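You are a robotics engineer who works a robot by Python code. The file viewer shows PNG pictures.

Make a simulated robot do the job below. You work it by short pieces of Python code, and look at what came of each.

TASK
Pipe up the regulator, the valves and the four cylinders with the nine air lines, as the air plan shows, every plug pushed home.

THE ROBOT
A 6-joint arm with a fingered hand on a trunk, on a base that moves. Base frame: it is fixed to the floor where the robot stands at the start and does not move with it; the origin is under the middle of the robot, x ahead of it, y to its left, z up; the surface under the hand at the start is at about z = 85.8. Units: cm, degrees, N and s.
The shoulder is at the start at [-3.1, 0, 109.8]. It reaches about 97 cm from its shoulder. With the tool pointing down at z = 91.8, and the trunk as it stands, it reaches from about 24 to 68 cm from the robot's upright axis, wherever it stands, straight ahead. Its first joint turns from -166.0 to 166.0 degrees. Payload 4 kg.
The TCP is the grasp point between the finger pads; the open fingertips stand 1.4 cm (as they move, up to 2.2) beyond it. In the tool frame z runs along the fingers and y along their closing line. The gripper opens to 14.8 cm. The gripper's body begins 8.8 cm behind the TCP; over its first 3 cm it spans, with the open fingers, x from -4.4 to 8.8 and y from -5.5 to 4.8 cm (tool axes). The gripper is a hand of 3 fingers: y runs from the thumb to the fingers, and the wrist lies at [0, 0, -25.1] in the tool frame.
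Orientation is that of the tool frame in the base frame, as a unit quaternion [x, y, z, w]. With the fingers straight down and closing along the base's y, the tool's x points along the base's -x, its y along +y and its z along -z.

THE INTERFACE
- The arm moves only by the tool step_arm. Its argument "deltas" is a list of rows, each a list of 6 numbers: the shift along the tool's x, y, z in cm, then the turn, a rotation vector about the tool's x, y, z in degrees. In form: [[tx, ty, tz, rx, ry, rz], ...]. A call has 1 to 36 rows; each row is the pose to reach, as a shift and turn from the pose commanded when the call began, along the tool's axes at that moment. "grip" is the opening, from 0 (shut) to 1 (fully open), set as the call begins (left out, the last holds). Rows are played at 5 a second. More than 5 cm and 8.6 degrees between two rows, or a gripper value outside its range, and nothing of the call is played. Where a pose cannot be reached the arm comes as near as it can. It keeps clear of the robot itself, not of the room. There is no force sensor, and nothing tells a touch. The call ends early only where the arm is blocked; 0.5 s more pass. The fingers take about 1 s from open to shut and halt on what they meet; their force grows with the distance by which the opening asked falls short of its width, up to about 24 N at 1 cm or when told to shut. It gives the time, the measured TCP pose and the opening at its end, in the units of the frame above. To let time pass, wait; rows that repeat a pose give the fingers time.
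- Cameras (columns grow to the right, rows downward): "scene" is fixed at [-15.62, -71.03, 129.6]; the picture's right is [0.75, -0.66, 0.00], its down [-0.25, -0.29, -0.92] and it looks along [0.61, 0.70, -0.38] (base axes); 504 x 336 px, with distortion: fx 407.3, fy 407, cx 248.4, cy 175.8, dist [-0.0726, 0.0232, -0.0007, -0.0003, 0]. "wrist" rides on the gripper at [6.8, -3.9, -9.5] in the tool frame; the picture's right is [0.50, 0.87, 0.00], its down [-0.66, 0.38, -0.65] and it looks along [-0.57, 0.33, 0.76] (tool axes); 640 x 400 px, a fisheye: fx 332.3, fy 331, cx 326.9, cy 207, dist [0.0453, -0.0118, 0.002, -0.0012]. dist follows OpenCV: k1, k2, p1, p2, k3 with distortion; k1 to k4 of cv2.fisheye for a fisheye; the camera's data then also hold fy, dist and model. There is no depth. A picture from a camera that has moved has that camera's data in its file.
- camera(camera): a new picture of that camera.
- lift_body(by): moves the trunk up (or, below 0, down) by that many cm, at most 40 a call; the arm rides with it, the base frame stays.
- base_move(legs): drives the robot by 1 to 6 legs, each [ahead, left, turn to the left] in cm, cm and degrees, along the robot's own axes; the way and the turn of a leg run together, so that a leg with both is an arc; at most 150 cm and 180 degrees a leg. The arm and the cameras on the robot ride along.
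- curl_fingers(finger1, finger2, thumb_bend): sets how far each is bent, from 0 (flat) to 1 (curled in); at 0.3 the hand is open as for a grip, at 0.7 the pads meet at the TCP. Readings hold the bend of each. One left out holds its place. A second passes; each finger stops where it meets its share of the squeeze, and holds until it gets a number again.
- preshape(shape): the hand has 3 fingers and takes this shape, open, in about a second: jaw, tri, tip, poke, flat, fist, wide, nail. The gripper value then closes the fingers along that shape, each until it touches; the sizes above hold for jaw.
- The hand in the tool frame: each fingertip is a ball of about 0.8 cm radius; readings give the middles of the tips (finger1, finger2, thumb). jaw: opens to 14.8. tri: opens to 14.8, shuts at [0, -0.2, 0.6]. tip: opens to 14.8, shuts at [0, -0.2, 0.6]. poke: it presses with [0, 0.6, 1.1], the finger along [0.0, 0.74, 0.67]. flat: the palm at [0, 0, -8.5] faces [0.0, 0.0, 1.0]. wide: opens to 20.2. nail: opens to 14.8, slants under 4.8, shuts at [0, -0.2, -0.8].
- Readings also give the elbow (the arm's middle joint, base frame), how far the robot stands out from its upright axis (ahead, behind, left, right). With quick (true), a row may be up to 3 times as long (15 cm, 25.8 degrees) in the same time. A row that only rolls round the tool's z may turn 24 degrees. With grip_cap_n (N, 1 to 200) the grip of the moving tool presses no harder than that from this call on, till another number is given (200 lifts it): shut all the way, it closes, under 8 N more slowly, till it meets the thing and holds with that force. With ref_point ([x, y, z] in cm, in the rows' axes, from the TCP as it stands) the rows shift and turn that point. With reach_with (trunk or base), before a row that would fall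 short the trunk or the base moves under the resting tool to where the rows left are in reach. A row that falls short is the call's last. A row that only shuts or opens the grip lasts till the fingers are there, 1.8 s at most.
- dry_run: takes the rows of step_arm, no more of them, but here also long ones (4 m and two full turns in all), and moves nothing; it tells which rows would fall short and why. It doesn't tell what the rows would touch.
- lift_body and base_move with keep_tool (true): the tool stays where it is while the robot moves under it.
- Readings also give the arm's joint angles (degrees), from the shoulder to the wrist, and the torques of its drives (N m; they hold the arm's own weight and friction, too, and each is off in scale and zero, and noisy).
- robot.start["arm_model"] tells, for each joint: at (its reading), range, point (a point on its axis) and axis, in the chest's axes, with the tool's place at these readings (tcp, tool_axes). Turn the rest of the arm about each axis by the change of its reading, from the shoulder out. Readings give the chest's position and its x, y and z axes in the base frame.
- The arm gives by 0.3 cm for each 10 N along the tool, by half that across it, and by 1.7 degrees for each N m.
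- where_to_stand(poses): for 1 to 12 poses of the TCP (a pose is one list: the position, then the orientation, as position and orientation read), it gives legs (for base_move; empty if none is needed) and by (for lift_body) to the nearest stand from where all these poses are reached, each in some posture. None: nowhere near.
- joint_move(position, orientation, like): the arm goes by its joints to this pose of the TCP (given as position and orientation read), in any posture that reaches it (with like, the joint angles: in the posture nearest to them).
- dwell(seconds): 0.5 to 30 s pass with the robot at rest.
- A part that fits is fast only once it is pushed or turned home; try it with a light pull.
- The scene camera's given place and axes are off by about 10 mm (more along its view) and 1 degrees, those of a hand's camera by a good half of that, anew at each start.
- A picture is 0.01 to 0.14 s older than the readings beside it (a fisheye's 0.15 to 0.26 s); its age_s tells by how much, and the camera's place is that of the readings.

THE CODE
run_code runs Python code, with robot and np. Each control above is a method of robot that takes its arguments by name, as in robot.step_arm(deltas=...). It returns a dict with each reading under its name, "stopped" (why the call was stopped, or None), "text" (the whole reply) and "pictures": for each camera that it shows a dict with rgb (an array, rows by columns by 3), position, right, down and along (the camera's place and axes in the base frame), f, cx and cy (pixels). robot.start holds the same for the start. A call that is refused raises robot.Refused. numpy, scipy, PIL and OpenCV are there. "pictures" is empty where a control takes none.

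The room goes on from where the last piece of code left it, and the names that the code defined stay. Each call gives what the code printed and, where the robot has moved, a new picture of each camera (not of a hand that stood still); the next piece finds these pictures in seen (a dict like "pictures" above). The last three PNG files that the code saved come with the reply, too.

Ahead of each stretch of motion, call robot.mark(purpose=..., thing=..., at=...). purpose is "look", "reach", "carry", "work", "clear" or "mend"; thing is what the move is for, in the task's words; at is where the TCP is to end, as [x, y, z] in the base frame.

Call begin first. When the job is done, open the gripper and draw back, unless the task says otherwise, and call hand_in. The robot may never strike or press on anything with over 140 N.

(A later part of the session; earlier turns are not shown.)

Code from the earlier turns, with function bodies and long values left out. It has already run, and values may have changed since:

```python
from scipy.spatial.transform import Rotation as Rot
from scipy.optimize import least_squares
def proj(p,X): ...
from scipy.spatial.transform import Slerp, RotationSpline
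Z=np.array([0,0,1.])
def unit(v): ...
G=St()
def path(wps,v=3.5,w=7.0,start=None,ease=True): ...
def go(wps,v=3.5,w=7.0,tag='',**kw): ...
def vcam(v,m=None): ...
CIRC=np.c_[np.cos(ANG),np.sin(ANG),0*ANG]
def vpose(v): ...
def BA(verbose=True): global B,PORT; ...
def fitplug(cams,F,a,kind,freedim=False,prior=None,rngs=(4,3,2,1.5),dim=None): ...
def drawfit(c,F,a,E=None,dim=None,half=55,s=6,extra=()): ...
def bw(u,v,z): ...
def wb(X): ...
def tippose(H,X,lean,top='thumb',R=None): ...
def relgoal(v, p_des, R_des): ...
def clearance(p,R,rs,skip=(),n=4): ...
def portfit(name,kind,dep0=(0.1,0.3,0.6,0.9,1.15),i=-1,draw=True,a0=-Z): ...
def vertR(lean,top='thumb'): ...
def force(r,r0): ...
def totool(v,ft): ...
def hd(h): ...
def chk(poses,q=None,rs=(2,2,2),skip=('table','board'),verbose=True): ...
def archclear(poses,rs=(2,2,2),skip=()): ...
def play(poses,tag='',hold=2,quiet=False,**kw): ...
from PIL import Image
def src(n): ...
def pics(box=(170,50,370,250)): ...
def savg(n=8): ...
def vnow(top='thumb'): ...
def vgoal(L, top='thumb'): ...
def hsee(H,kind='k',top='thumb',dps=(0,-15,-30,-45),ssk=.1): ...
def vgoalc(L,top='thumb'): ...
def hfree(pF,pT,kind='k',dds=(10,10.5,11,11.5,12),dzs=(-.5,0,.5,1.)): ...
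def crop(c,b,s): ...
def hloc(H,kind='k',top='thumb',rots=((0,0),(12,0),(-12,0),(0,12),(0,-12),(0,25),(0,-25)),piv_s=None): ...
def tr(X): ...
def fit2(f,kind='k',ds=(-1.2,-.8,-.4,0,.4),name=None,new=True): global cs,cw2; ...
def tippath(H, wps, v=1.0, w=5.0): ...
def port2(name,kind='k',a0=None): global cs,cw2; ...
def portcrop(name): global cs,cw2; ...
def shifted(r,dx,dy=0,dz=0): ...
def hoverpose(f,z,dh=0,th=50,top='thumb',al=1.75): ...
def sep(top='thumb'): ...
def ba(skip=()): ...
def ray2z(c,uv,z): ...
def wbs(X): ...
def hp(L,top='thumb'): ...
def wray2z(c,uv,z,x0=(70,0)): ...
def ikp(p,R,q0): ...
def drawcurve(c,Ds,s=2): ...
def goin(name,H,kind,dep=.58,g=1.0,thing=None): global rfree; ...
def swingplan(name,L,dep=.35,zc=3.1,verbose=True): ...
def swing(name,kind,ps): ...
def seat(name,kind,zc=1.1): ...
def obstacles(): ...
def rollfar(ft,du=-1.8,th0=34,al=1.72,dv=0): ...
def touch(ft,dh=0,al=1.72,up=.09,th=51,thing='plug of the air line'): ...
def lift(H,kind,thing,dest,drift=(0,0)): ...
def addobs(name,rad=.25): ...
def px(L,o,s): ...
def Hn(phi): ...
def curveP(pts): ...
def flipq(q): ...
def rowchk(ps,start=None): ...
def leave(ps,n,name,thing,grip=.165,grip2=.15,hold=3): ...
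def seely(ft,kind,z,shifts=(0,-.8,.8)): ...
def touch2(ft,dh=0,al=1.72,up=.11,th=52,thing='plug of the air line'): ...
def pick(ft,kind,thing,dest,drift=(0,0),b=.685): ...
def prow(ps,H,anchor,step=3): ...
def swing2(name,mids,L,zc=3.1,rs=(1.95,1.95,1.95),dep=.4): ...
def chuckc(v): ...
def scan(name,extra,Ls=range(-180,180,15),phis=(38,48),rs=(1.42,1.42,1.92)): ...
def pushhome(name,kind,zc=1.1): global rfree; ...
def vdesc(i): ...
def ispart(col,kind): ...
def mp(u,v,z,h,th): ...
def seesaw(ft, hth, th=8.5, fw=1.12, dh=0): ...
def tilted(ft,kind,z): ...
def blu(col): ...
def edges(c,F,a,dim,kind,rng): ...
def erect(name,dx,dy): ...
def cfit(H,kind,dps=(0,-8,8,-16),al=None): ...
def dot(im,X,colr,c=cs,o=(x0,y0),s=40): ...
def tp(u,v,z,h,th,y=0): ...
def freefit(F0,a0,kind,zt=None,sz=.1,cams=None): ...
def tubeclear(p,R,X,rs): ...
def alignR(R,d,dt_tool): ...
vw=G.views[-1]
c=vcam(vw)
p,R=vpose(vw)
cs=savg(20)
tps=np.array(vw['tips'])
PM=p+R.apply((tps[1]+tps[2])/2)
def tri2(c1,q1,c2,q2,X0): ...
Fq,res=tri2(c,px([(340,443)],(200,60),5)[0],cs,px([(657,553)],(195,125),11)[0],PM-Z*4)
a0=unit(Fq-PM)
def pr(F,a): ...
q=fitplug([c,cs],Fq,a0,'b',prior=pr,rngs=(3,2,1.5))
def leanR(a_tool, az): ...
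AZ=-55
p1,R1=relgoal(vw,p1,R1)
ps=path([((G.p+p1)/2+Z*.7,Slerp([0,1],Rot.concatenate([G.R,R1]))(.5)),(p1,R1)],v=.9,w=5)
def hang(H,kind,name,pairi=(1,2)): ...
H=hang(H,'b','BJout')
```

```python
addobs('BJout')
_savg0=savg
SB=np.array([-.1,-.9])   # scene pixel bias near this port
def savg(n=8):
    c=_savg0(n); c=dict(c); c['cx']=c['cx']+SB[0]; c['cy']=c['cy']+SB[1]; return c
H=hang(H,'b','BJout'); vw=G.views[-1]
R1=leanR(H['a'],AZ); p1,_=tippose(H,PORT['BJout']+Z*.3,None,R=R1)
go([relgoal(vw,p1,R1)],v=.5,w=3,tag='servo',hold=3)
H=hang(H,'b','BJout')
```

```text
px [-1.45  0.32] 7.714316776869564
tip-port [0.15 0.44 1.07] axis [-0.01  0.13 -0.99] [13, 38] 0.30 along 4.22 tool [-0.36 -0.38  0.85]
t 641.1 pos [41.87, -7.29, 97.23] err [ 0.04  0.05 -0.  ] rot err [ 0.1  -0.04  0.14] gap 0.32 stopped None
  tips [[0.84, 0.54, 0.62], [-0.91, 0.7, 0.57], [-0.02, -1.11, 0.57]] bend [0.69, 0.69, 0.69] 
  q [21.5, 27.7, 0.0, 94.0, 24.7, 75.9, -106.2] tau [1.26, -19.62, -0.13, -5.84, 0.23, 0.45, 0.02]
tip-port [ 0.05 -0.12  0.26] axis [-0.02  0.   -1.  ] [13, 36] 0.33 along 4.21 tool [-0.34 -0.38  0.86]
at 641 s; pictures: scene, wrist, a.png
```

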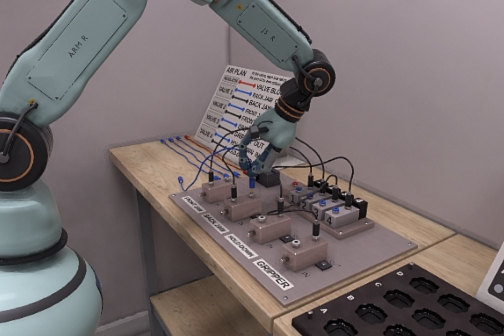

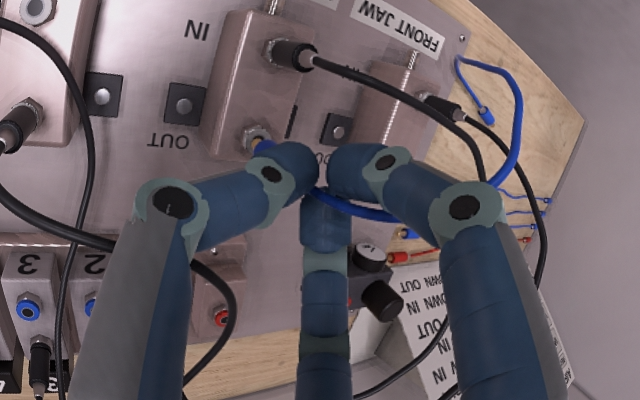

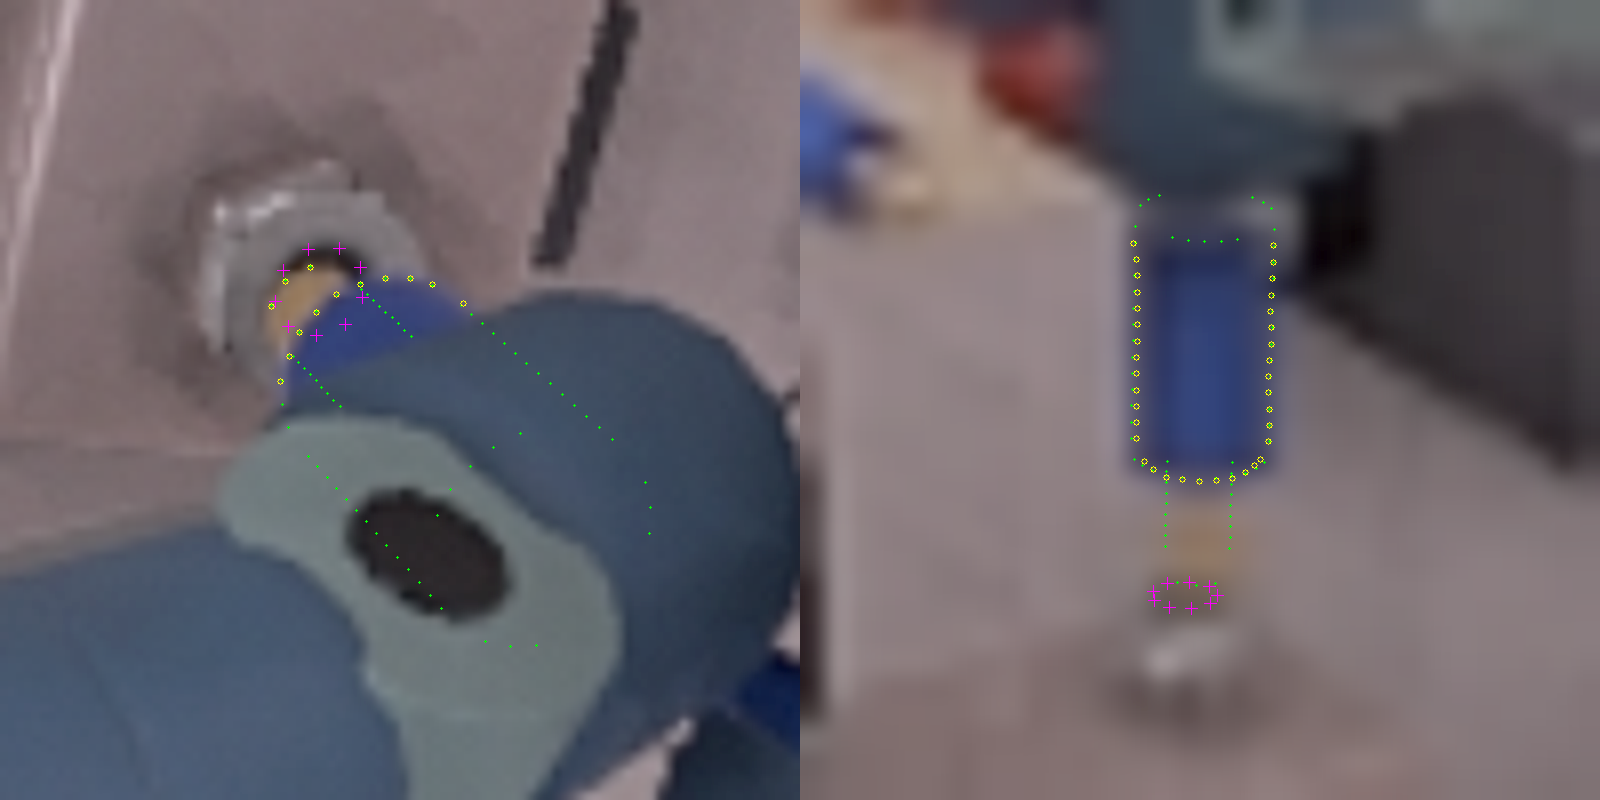

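```python
rfree=G.r; d=bw(-.06,.13,0); p0=G.p.copy()
robot.mark(purpose='work',thing='enter the plug into BJout',at=(p0+d-Z*.75).tolist())
play([(p0+d*1.2,G.R),(p0+d-Z*.15,G.R),(p0+d-Z*.35,G.R),(p0+d-Z*.55,G.R),(p0+d-Z*.75,G.R)],tag='enter',hold=3); print(force(G.r,rfree))
H=hang(H,'b','BJout')
```

```text
t 642.8 pos [41.89, -7.19, 96.56] err [0.1  0.02 0.08] rot err [ 0.1  -0.04  0.14] gap 0.22 stopped None
  tips [[0.84, 0.54, 0.62], [-0.83, 0.61, 0.62], [0.04, -1.0, 0.59]] bend [0.69, 0.69, 0.69] 
  q [21.4, 28.2, 0.0, 94.3, 24.8, 75.0, -106.5] tau [1.23, -19.03, 0.04, -5.04, 0.03, 0.12, 0.07]
[0.02 0.13 2.63]
tip-port [-0.05  0.09 -0.16] axis [-0.02  0.06 -1.  ] [13, 39] 0.47 along 3.89 tool [-0.33 -0.33  0.89]
at 643 s; pictures: scene, wrist, a.png
```

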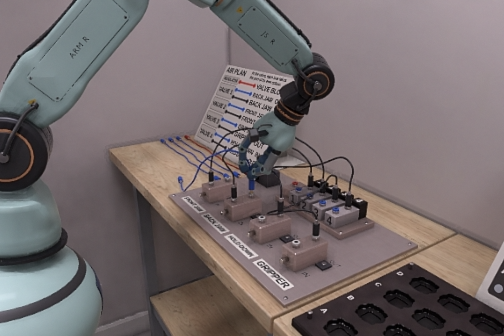

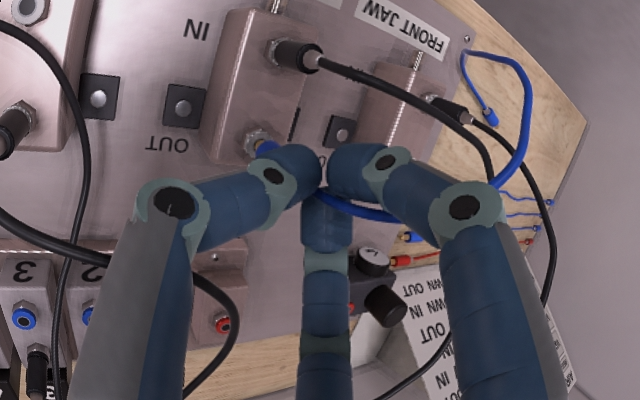

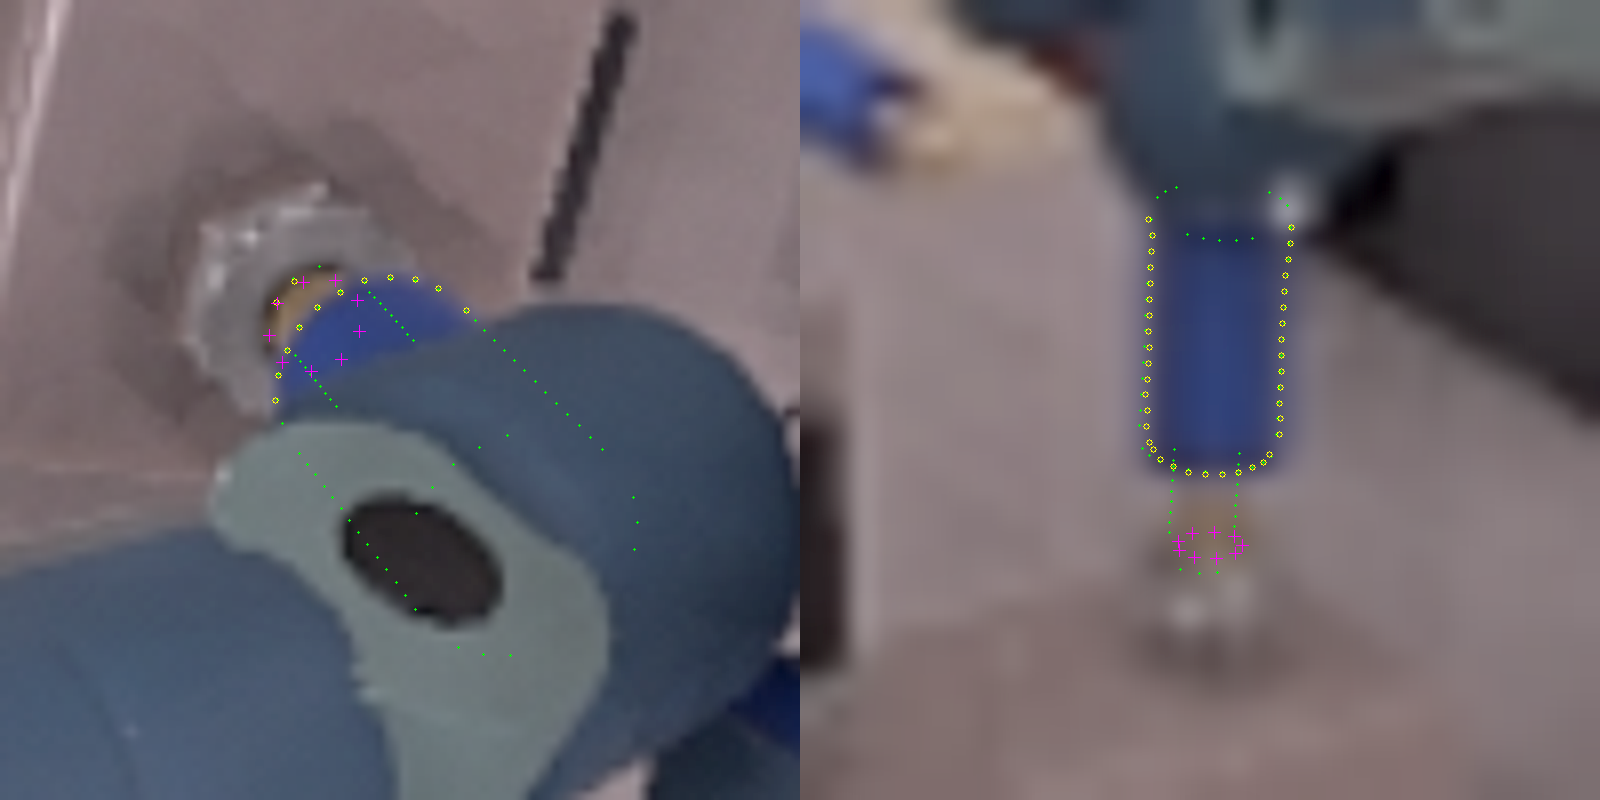

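```python
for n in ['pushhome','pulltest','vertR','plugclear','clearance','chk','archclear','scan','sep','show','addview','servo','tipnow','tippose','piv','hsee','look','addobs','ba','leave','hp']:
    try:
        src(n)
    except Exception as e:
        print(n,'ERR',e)
pics(); portcrop('BJout'); print(G.r['text'])
```

```text
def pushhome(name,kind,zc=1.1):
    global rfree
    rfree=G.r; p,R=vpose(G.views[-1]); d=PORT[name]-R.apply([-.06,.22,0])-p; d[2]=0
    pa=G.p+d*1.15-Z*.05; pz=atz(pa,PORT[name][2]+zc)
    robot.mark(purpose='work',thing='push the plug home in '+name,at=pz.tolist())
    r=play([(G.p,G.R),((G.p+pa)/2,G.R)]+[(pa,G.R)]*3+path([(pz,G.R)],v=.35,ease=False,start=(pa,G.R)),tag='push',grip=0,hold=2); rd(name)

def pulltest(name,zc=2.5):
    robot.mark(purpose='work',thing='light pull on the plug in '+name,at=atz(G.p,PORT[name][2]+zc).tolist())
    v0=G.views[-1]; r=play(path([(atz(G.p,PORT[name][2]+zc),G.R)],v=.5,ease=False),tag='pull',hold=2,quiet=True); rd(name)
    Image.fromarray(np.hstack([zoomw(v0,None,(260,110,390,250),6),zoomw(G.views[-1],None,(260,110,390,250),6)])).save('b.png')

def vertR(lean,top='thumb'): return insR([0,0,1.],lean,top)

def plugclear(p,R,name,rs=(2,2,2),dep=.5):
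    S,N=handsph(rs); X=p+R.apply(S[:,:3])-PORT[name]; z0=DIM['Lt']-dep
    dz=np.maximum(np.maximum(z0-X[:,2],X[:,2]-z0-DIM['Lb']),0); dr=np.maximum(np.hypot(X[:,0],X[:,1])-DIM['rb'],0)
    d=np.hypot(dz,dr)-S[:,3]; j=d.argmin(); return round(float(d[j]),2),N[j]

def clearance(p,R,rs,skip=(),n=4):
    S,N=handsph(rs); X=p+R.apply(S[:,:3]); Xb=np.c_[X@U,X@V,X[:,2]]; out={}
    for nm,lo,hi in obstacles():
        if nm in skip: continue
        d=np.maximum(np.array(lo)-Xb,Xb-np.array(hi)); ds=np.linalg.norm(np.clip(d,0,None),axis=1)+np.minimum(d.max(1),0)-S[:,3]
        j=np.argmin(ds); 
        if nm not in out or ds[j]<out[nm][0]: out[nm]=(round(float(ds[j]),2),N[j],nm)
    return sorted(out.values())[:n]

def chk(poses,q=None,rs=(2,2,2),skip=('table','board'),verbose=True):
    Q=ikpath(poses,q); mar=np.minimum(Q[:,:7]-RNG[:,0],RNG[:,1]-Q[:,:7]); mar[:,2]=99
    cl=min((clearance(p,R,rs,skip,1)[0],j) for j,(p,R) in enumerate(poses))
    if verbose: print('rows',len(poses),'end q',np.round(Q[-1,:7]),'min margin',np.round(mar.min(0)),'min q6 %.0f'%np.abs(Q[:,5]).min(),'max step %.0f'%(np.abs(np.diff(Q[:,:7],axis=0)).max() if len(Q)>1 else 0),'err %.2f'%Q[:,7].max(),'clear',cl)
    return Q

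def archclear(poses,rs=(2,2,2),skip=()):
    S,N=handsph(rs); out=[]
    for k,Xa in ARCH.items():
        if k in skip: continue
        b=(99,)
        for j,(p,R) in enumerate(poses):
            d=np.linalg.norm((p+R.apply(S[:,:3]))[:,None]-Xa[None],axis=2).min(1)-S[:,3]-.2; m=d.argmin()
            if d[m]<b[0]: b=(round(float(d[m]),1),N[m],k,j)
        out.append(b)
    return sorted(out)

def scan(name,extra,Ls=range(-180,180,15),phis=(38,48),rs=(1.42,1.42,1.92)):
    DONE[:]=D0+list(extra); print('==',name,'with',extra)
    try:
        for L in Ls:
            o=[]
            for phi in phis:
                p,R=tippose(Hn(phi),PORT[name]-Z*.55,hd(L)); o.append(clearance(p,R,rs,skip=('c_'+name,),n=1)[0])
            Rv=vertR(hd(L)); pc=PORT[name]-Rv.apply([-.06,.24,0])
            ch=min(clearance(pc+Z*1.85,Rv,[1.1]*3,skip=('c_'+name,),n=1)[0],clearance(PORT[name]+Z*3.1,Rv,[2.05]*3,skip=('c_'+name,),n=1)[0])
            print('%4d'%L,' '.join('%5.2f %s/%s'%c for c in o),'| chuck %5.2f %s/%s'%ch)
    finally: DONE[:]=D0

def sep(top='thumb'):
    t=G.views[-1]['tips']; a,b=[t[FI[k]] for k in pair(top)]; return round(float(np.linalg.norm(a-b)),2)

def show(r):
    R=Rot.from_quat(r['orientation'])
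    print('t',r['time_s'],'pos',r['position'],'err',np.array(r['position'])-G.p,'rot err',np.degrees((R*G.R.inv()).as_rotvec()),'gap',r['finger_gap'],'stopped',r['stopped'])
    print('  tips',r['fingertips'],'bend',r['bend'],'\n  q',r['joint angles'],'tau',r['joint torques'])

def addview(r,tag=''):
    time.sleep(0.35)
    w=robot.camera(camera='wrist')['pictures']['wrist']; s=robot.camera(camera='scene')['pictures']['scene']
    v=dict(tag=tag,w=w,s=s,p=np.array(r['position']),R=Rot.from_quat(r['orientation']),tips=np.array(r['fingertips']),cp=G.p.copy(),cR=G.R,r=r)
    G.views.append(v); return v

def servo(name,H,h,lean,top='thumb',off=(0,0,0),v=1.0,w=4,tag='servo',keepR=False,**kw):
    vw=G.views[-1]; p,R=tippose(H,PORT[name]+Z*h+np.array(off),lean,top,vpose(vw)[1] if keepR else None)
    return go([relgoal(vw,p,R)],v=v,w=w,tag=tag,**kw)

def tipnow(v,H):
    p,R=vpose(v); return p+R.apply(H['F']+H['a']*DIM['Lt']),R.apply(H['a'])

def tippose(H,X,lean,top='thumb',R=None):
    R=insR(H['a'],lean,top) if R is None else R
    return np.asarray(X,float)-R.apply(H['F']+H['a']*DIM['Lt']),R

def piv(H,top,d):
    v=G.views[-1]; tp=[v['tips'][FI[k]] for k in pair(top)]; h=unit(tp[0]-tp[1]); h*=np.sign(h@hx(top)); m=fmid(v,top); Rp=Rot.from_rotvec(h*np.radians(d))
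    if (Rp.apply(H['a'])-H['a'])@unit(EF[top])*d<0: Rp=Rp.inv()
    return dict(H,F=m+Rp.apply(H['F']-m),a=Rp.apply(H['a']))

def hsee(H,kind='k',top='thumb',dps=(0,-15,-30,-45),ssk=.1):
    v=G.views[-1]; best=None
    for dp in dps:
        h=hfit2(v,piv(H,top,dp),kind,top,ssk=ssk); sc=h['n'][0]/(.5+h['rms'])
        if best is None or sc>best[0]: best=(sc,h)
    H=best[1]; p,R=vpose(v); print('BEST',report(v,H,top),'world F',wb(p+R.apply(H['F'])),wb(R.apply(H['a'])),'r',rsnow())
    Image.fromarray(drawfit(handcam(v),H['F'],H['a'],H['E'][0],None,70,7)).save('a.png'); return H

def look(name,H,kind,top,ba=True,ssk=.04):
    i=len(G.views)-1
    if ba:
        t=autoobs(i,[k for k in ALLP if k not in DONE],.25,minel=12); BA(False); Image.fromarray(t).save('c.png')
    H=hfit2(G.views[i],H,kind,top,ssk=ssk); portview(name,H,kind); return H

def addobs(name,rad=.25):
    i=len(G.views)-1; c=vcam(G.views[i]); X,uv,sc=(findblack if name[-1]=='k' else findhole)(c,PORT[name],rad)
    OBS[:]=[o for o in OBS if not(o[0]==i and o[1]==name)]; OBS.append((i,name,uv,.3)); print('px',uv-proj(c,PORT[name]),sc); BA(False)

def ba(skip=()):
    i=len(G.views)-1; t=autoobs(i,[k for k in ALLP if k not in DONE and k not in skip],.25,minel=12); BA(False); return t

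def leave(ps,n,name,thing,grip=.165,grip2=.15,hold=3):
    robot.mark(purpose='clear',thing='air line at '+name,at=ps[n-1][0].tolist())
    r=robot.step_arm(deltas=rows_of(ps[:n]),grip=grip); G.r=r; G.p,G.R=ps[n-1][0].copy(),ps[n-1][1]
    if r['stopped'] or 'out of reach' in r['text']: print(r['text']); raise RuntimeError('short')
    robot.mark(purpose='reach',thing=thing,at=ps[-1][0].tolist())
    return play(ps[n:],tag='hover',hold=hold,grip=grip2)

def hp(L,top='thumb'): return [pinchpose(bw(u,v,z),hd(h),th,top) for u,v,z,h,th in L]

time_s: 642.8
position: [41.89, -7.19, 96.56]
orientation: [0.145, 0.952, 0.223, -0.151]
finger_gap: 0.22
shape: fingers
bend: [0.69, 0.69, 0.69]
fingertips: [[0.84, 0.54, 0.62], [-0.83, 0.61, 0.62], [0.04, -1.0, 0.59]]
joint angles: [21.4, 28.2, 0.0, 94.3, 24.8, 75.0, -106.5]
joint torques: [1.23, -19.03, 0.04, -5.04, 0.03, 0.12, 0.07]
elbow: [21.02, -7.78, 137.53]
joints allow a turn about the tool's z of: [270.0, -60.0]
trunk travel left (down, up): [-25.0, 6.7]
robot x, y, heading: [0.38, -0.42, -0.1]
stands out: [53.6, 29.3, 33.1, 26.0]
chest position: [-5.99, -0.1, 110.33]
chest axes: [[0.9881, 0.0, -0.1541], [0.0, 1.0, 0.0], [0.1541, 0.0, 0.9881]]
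at 643 s; pictures: w.png, s.png, b.png
```

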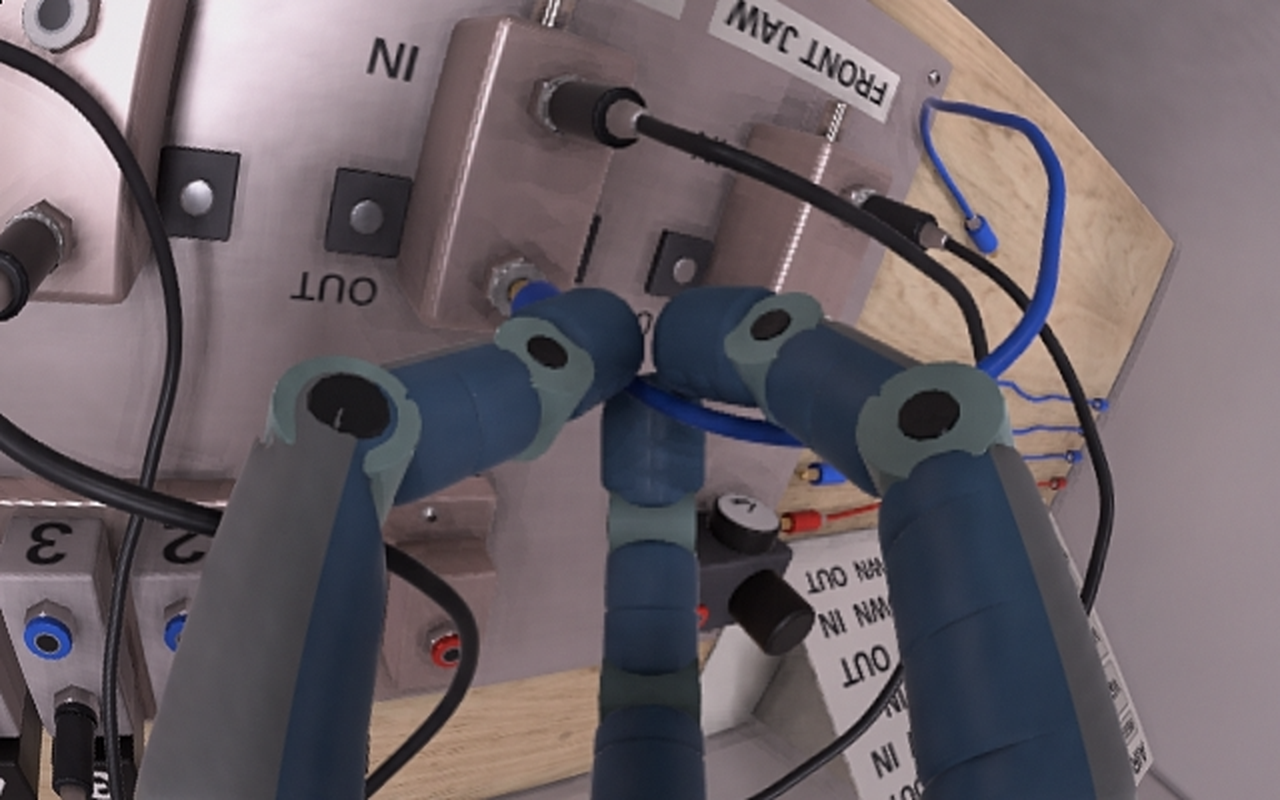

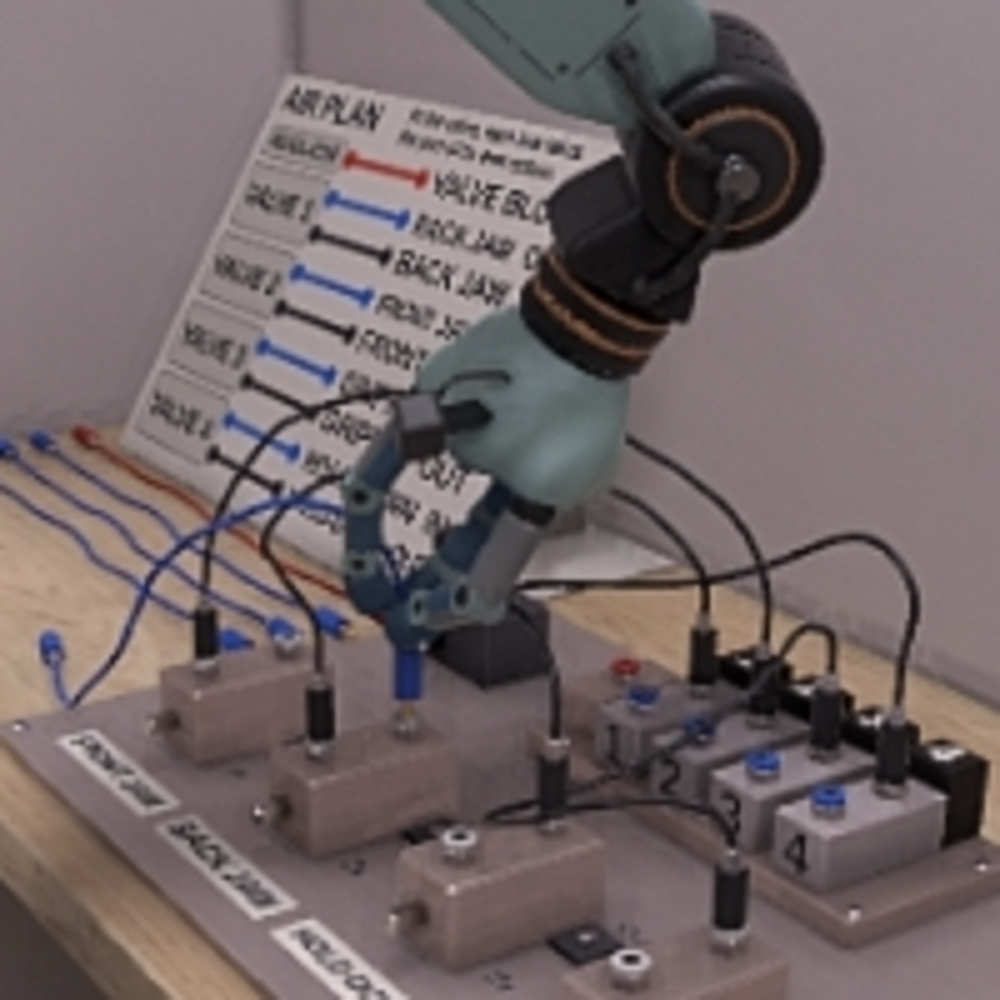

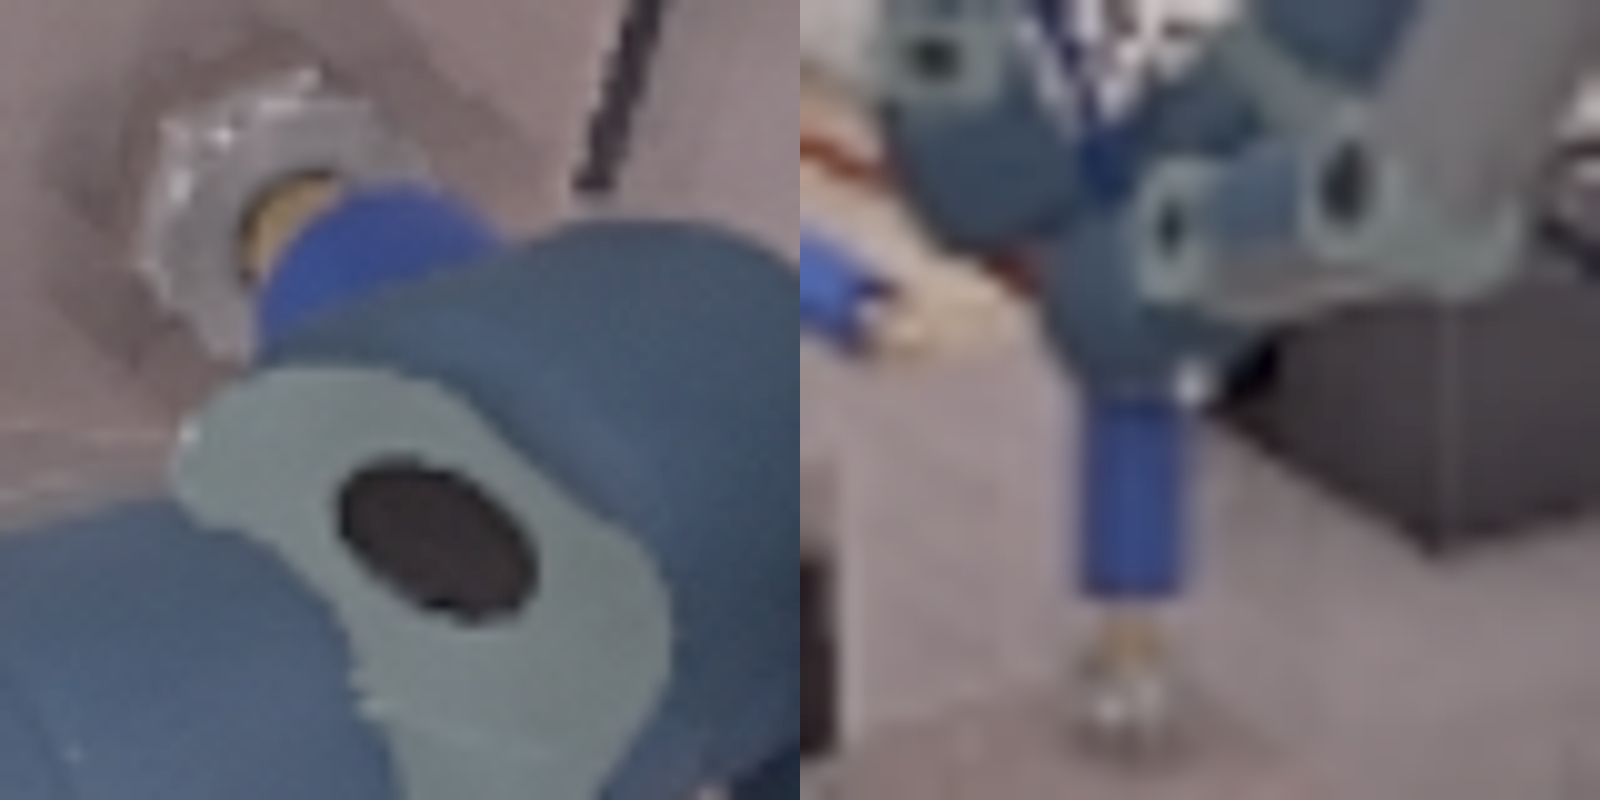

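```python
p1=G.p-Z*.4
robot.mark(purpose='work',thing='enter the plug into BJout',at=p1.tolist())
play(path([(p1,G.R)],v=.2,ease=False),tag='enter2',hold=2)
print(force(G.r,rfree)); f=portfit('BJout','b',dep0=(.2,.35,.5,.7)); portcrop('BJout')
```

```text
t 643.7 pos [41.78, -7.19, 96.24] err [-0.01  0.02  0.16] rot err [ 0.1  -0.04  0.14] gap 0.15 stopped None
  tips [[0.84, 0.54, 0.62], [-0.81, 0.66, 0.55], [-0.01, -0.9, 0.54]] bend [0.69, 0.69, 0.69] 
  q [21.4, 28.5, 0.0, 94.4, 24.9, 74.7, -106.7] tau [1.28, -18.08, -0.15, -4.75, -0.06, 0.02, 0.05]
[0.25 0.02 4.13]
gap 1.29 axis [ 0.1   0.08 -0.99] tilt 7.3 at port [-0.  0.] [9] rms 0.19 sd [0.15 0.17 0.47 0.11 0.08] | tool F [-1.52 -1.8   3.35] [-0.43 -0.28  0.85]
at 644 s; pictures: scene, wrist, a.png, b.png
```

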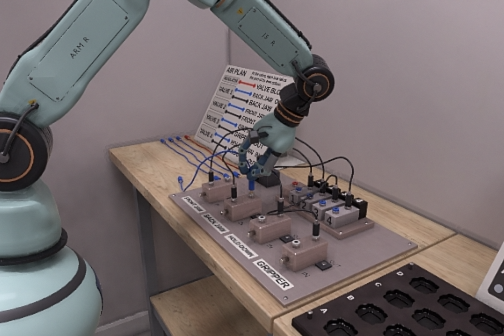

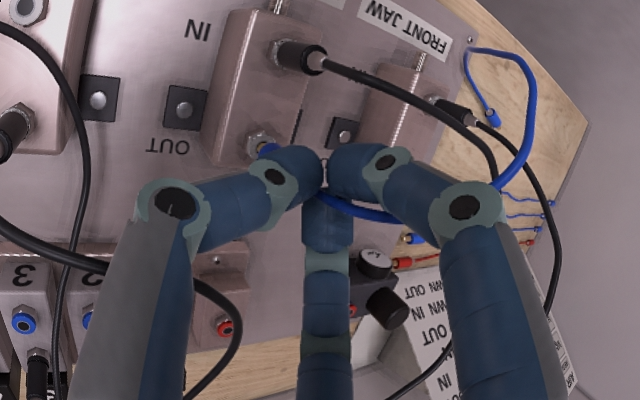

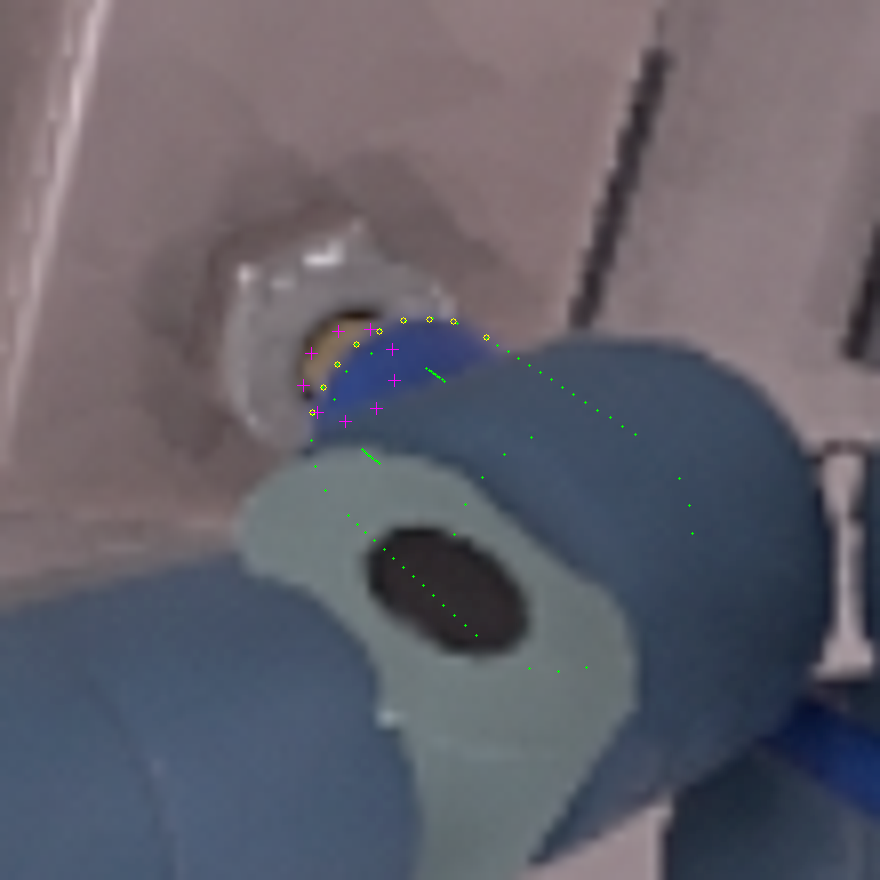

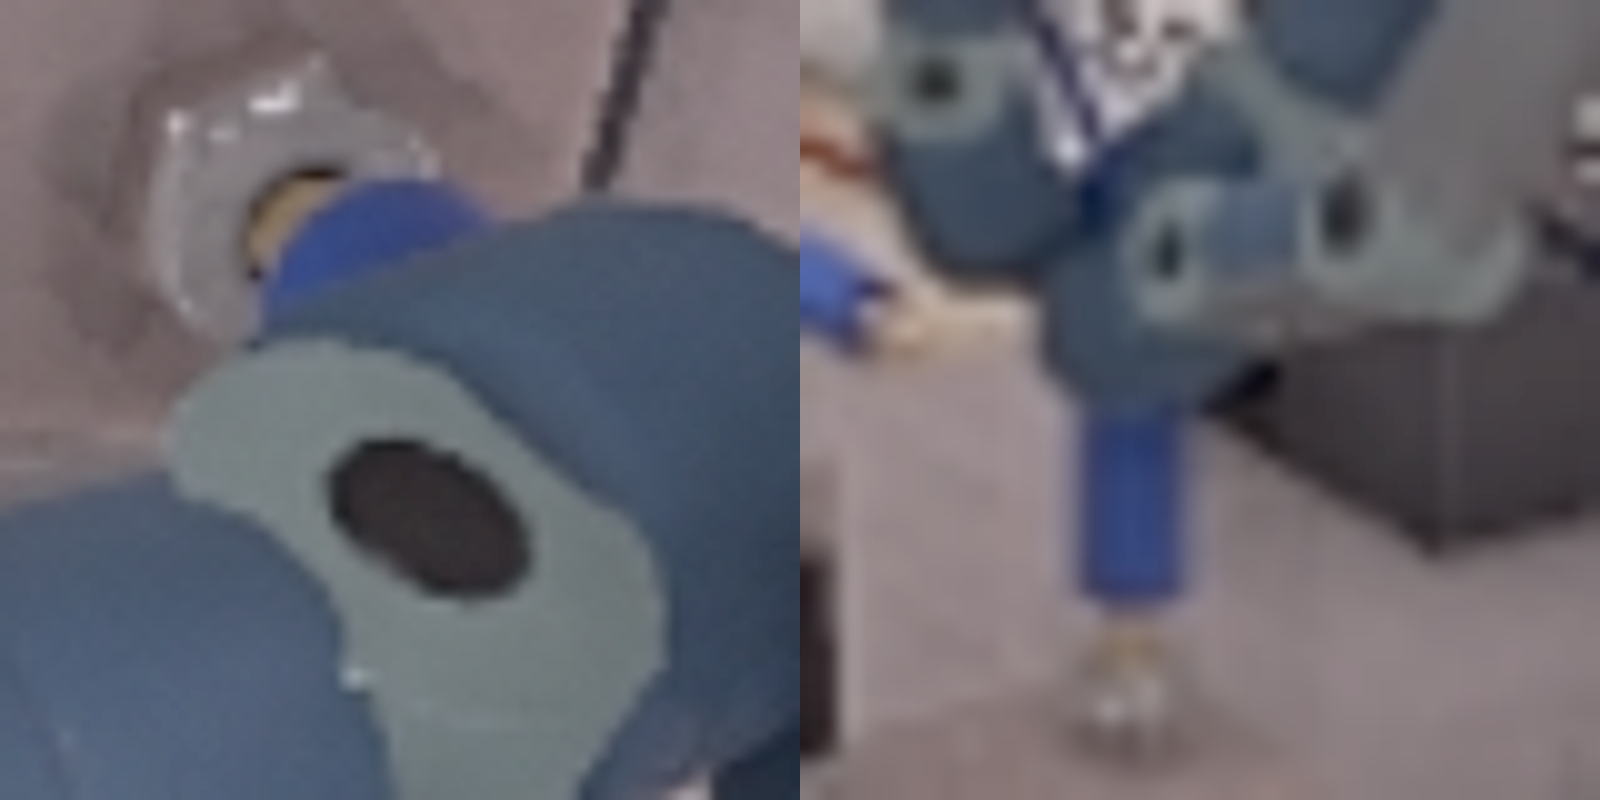

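```python
vw=G.views[-1]; p,R=vpose(vw); ct=np.r_[chuckc(vw),vw['tips'][:,2].mean()]; C0=p+R.apply(ct); print(ct,wb(C0-PORT['BJout']))
off=G.p-p; print('cmd-meas',wb(off))
R1=vertR(hd(-118)); dR=G.R*R.inv()
h=(C0-PORT['BJout'])[2]
C1=PORT['BJout']+Z*(h-.05)
sl=Slerp([0,1],Rot.concatenate([R,R1])); ps=[]
n=11
for s in (1-np.cos(np.linspace(0,np.pi,n+1)[1:]))/2*.5+np.linspace(0,1,n+1)[1:]*.5:
    Rs=sl(s); C=C0+(C1-C0)*min(1,s*1.5); ps.append((C-Rs.apply(ct)+off,dR*Rs))
print(np.degrees((R1*R.inv()).magnitude())); chk(ps,rs=(1,1,1)); print(archclear(ps,rs=(1,1,1))[:3])
for L in (-100,-110,-118,-125,-135):
    Rv=vertR(hd(L)); print(L,clearance(PORT['BJout']+Z*1.8,Rv,[1.45]*3,skip=('c_BJout',),n=2))
```

```text
[-0.02  0.08  0.57] [-0.33  0.49  4.9 ]
cmd-meas [-0.01 -0.01 -0.08]
37.075314002949646
rows 11 end q [ 10.  14.   0. 111.   2.  45. -63.] min margin [143.  91.  99.  36. 140.  43.  67.] min q6 45 max step 5 err 0.02 clear ((2.98, 'f1.2', 'P_BJin'), 0)
[(-0.6, 'f1.0', 'K1', 10), (-0.6, 'th.0', 'K3', 0), (0.4, 'th.0', 'K4', 0)]
-100 [(1.19, 'f1.1', 'P_BJin'), (1.42, 'f1.2', 'BJ')]
-110 [(1.42, 'f1.2', 'BJ'), (1.71, 'f1.1', 'P_BJin')]
-118 [(1.42, 'f1.2', 'BJ'), (2.13, 'f1.1', 'P_BJin')]
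-125 [(1.42, 'f1.2', 'BJ'), (1.97, 'th.1', 'P_BJin')]
-135 [(1.42, 'f1.2', 'BJ'), (1.45, 'th.1', 'P_BJin')]
at 644 s; pictures: none, as the robot has not moved
```

```python
robot.mark(purpose='work',thing='stand the plug upright in BJout',at=ps[-1][0].tolist())
play(ps,tag='upright',hold=2); ba(['BJout']); portcrop('BJout'); pics()
vw=G.views[-1]; p,R=vpose(vw); ct=np.r_[chuckc(vw),vw['tips'][:,2].mean()]; print(ct,wb(p+R.apply(ct)-PORT['BJout']))
```

```text
t 646.4 pos [41.79, -7.41, 96.15] err [-0.1   0.06  0.01] rot err [-0.09  0.15 -0.13] gap 0.18 stopped None
  tips [[0.84, 0.54, 0.62], [-0.85, 0.57, 0.65], [0.02, -0.99, 0.64]] bend [0.69, 0.68, 0.69] 
  q [9.8, 14.5, 0.0, 111.2, 1.8, 45.7, -63.1] tau [0.57, -16.07, 0.03, -5.49, -0.17, -0.1, 0.08]
[-0.01  0.01  0.64] [-0.06 -0.    4.67]
at 647 s; pictures: scene, wrist, b.png, w.png, s.png
```

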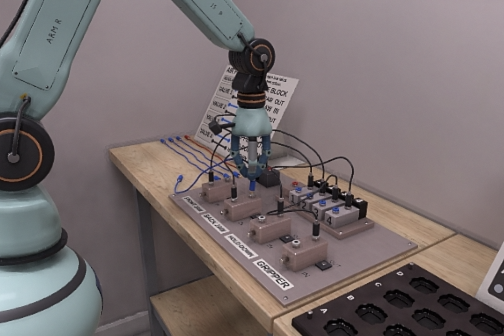

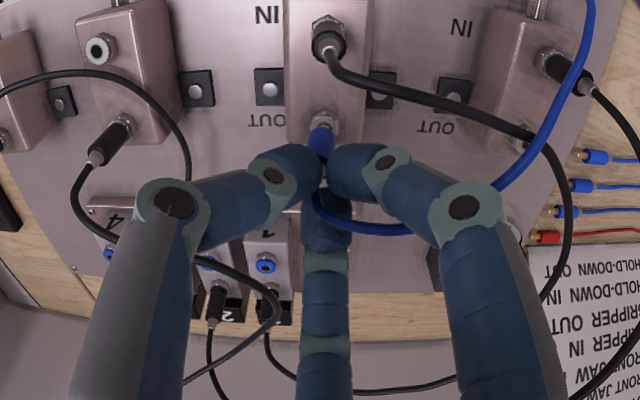

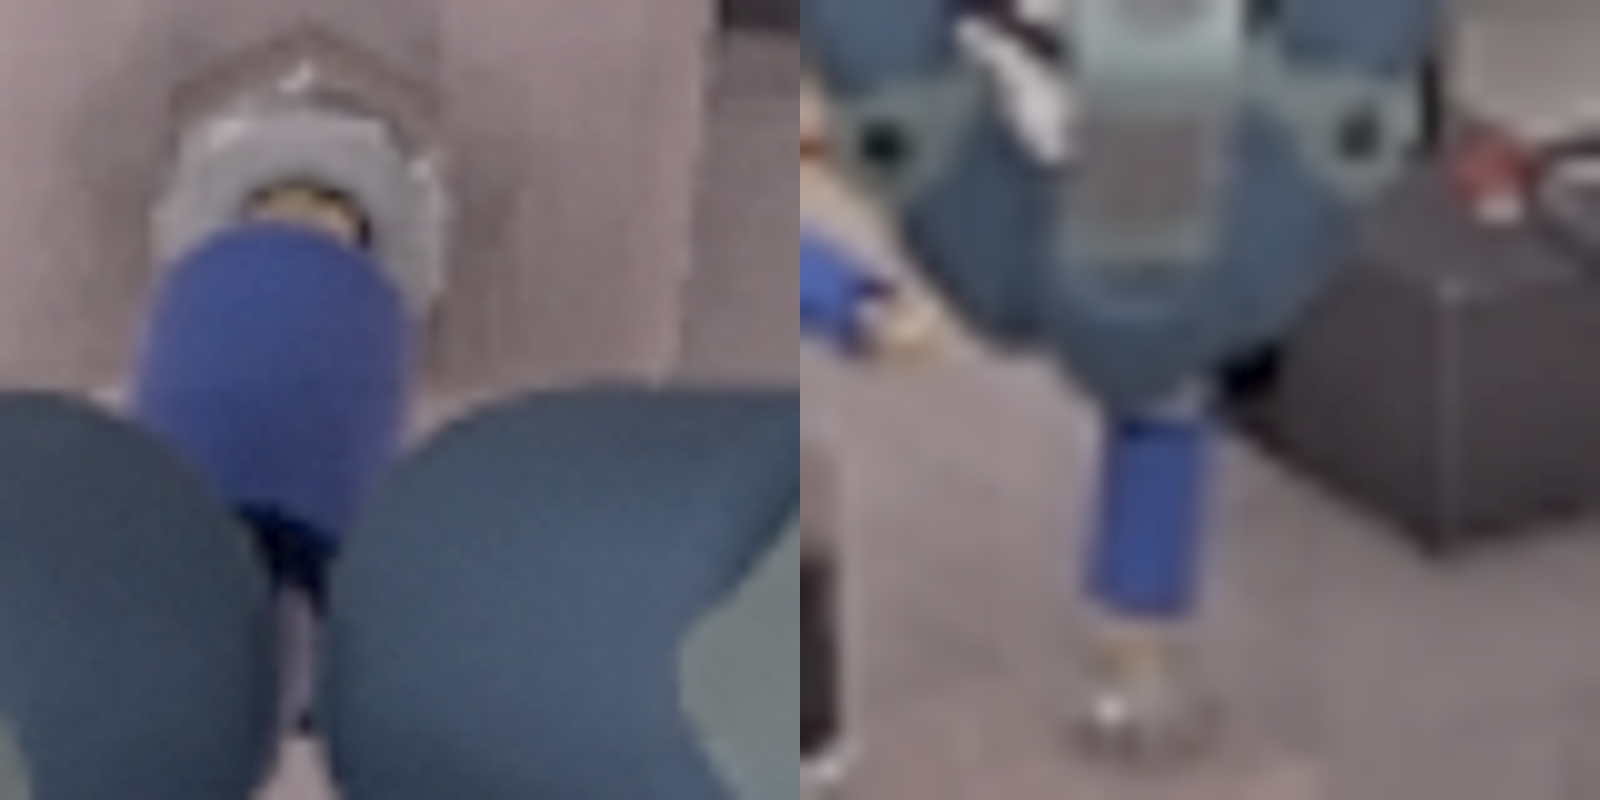

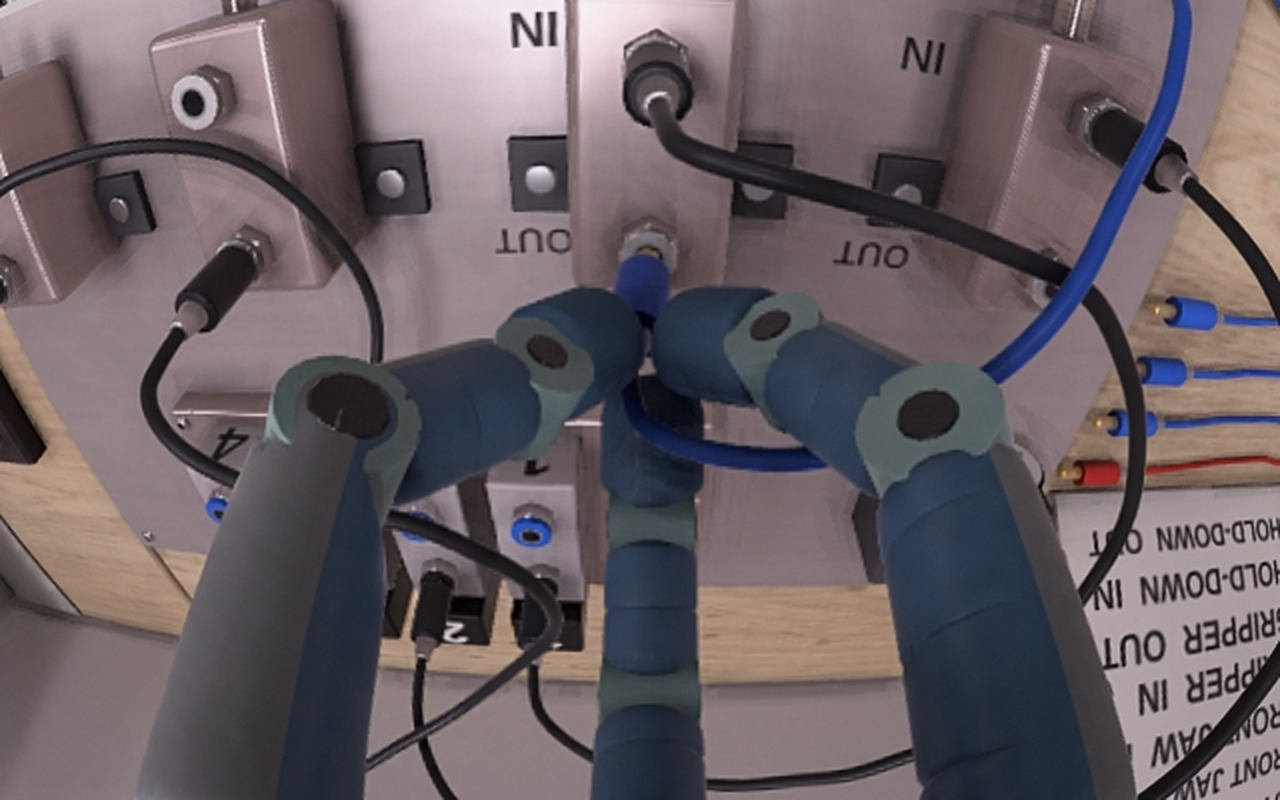

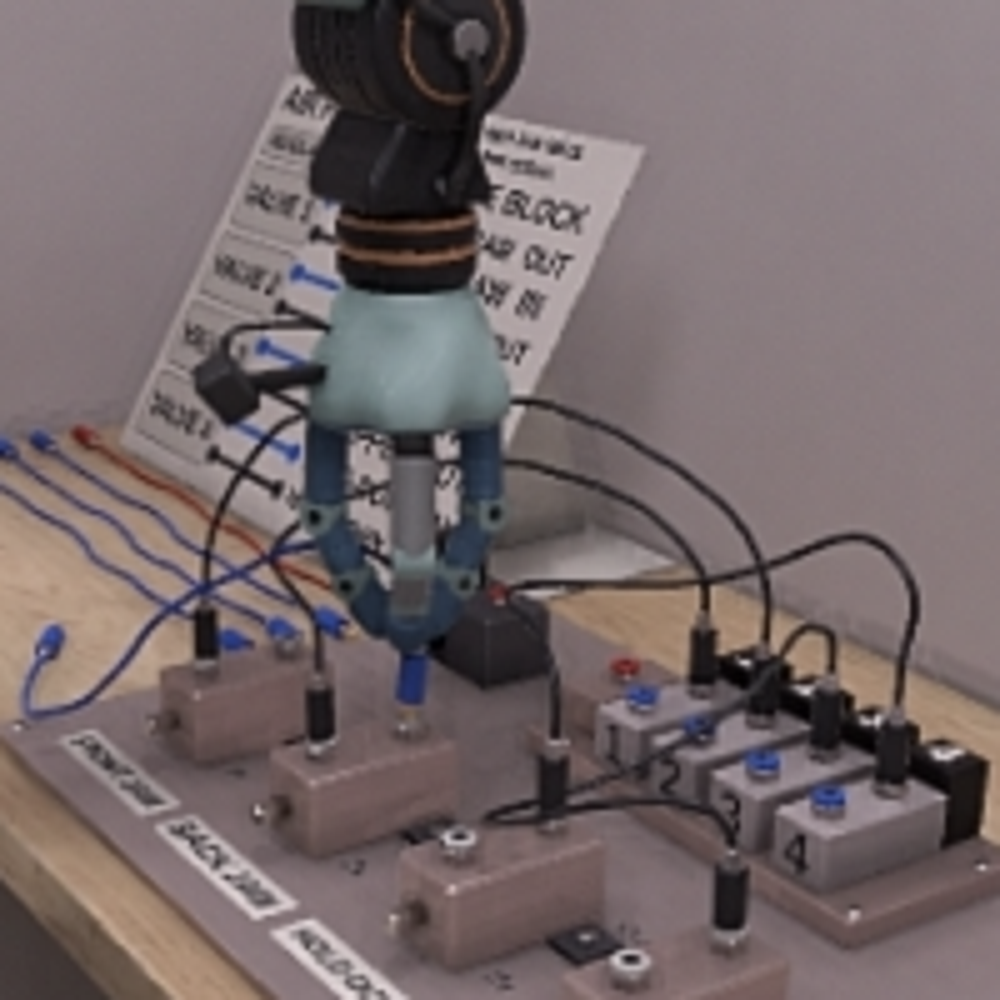

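```python
p1=G.p-Z*1.3
robot.mark(purpose='work',thing='push the plug home in BJout',at=p1.tolist())
r=robot.curl_fingers(finger1=.685,finger2=.685,thumb_bend=.683); G.r=r; rfree=r; print(r['fingertips'])
play(path([(p1,G.R)],v=.3,ease=False),tag='slide',hold=2); print(force(G.r,rfree)); portcrop('BJout')
vw=G.views[-1]; p,R=vpose(vw); ct=np.r_[chuckc(vw),vw['tips'][:,2].mean()]; print(ct,wb(p+R.apply(ct)-PORT['BJout']))
```

```text
[[0.99, 0.62, 0.61], [-0.85, 0.57, 0.65], [0.02, -1.28, 0.58]]
t 649.3 pos [41.89, -7.58, 94.86] err [ 0.   -0.11  0.02] rot err [ 0.02  0.12 -0.13] gap 0.59 stopped None
  tips [[0.99, 0.62, 0.61], [-0.79, 0.49, 0.81], [0.02, -1.31, 0.74]] bend [0.68, 0.69, 0.68] 
  q [9.8, 15.7, 0.0, 111.7, 1.9, 43.9, -63.2] tau [0.7, -14.06, 0.03, -3.92, -0.05, 0.2, 0.05]
[ 1.18 -0.11  4.29]
[ 0.15 -0.17  0.72] [-0.24 -0.2   3.35]
at 649 s; pictures: scene, wrist, b.png
```

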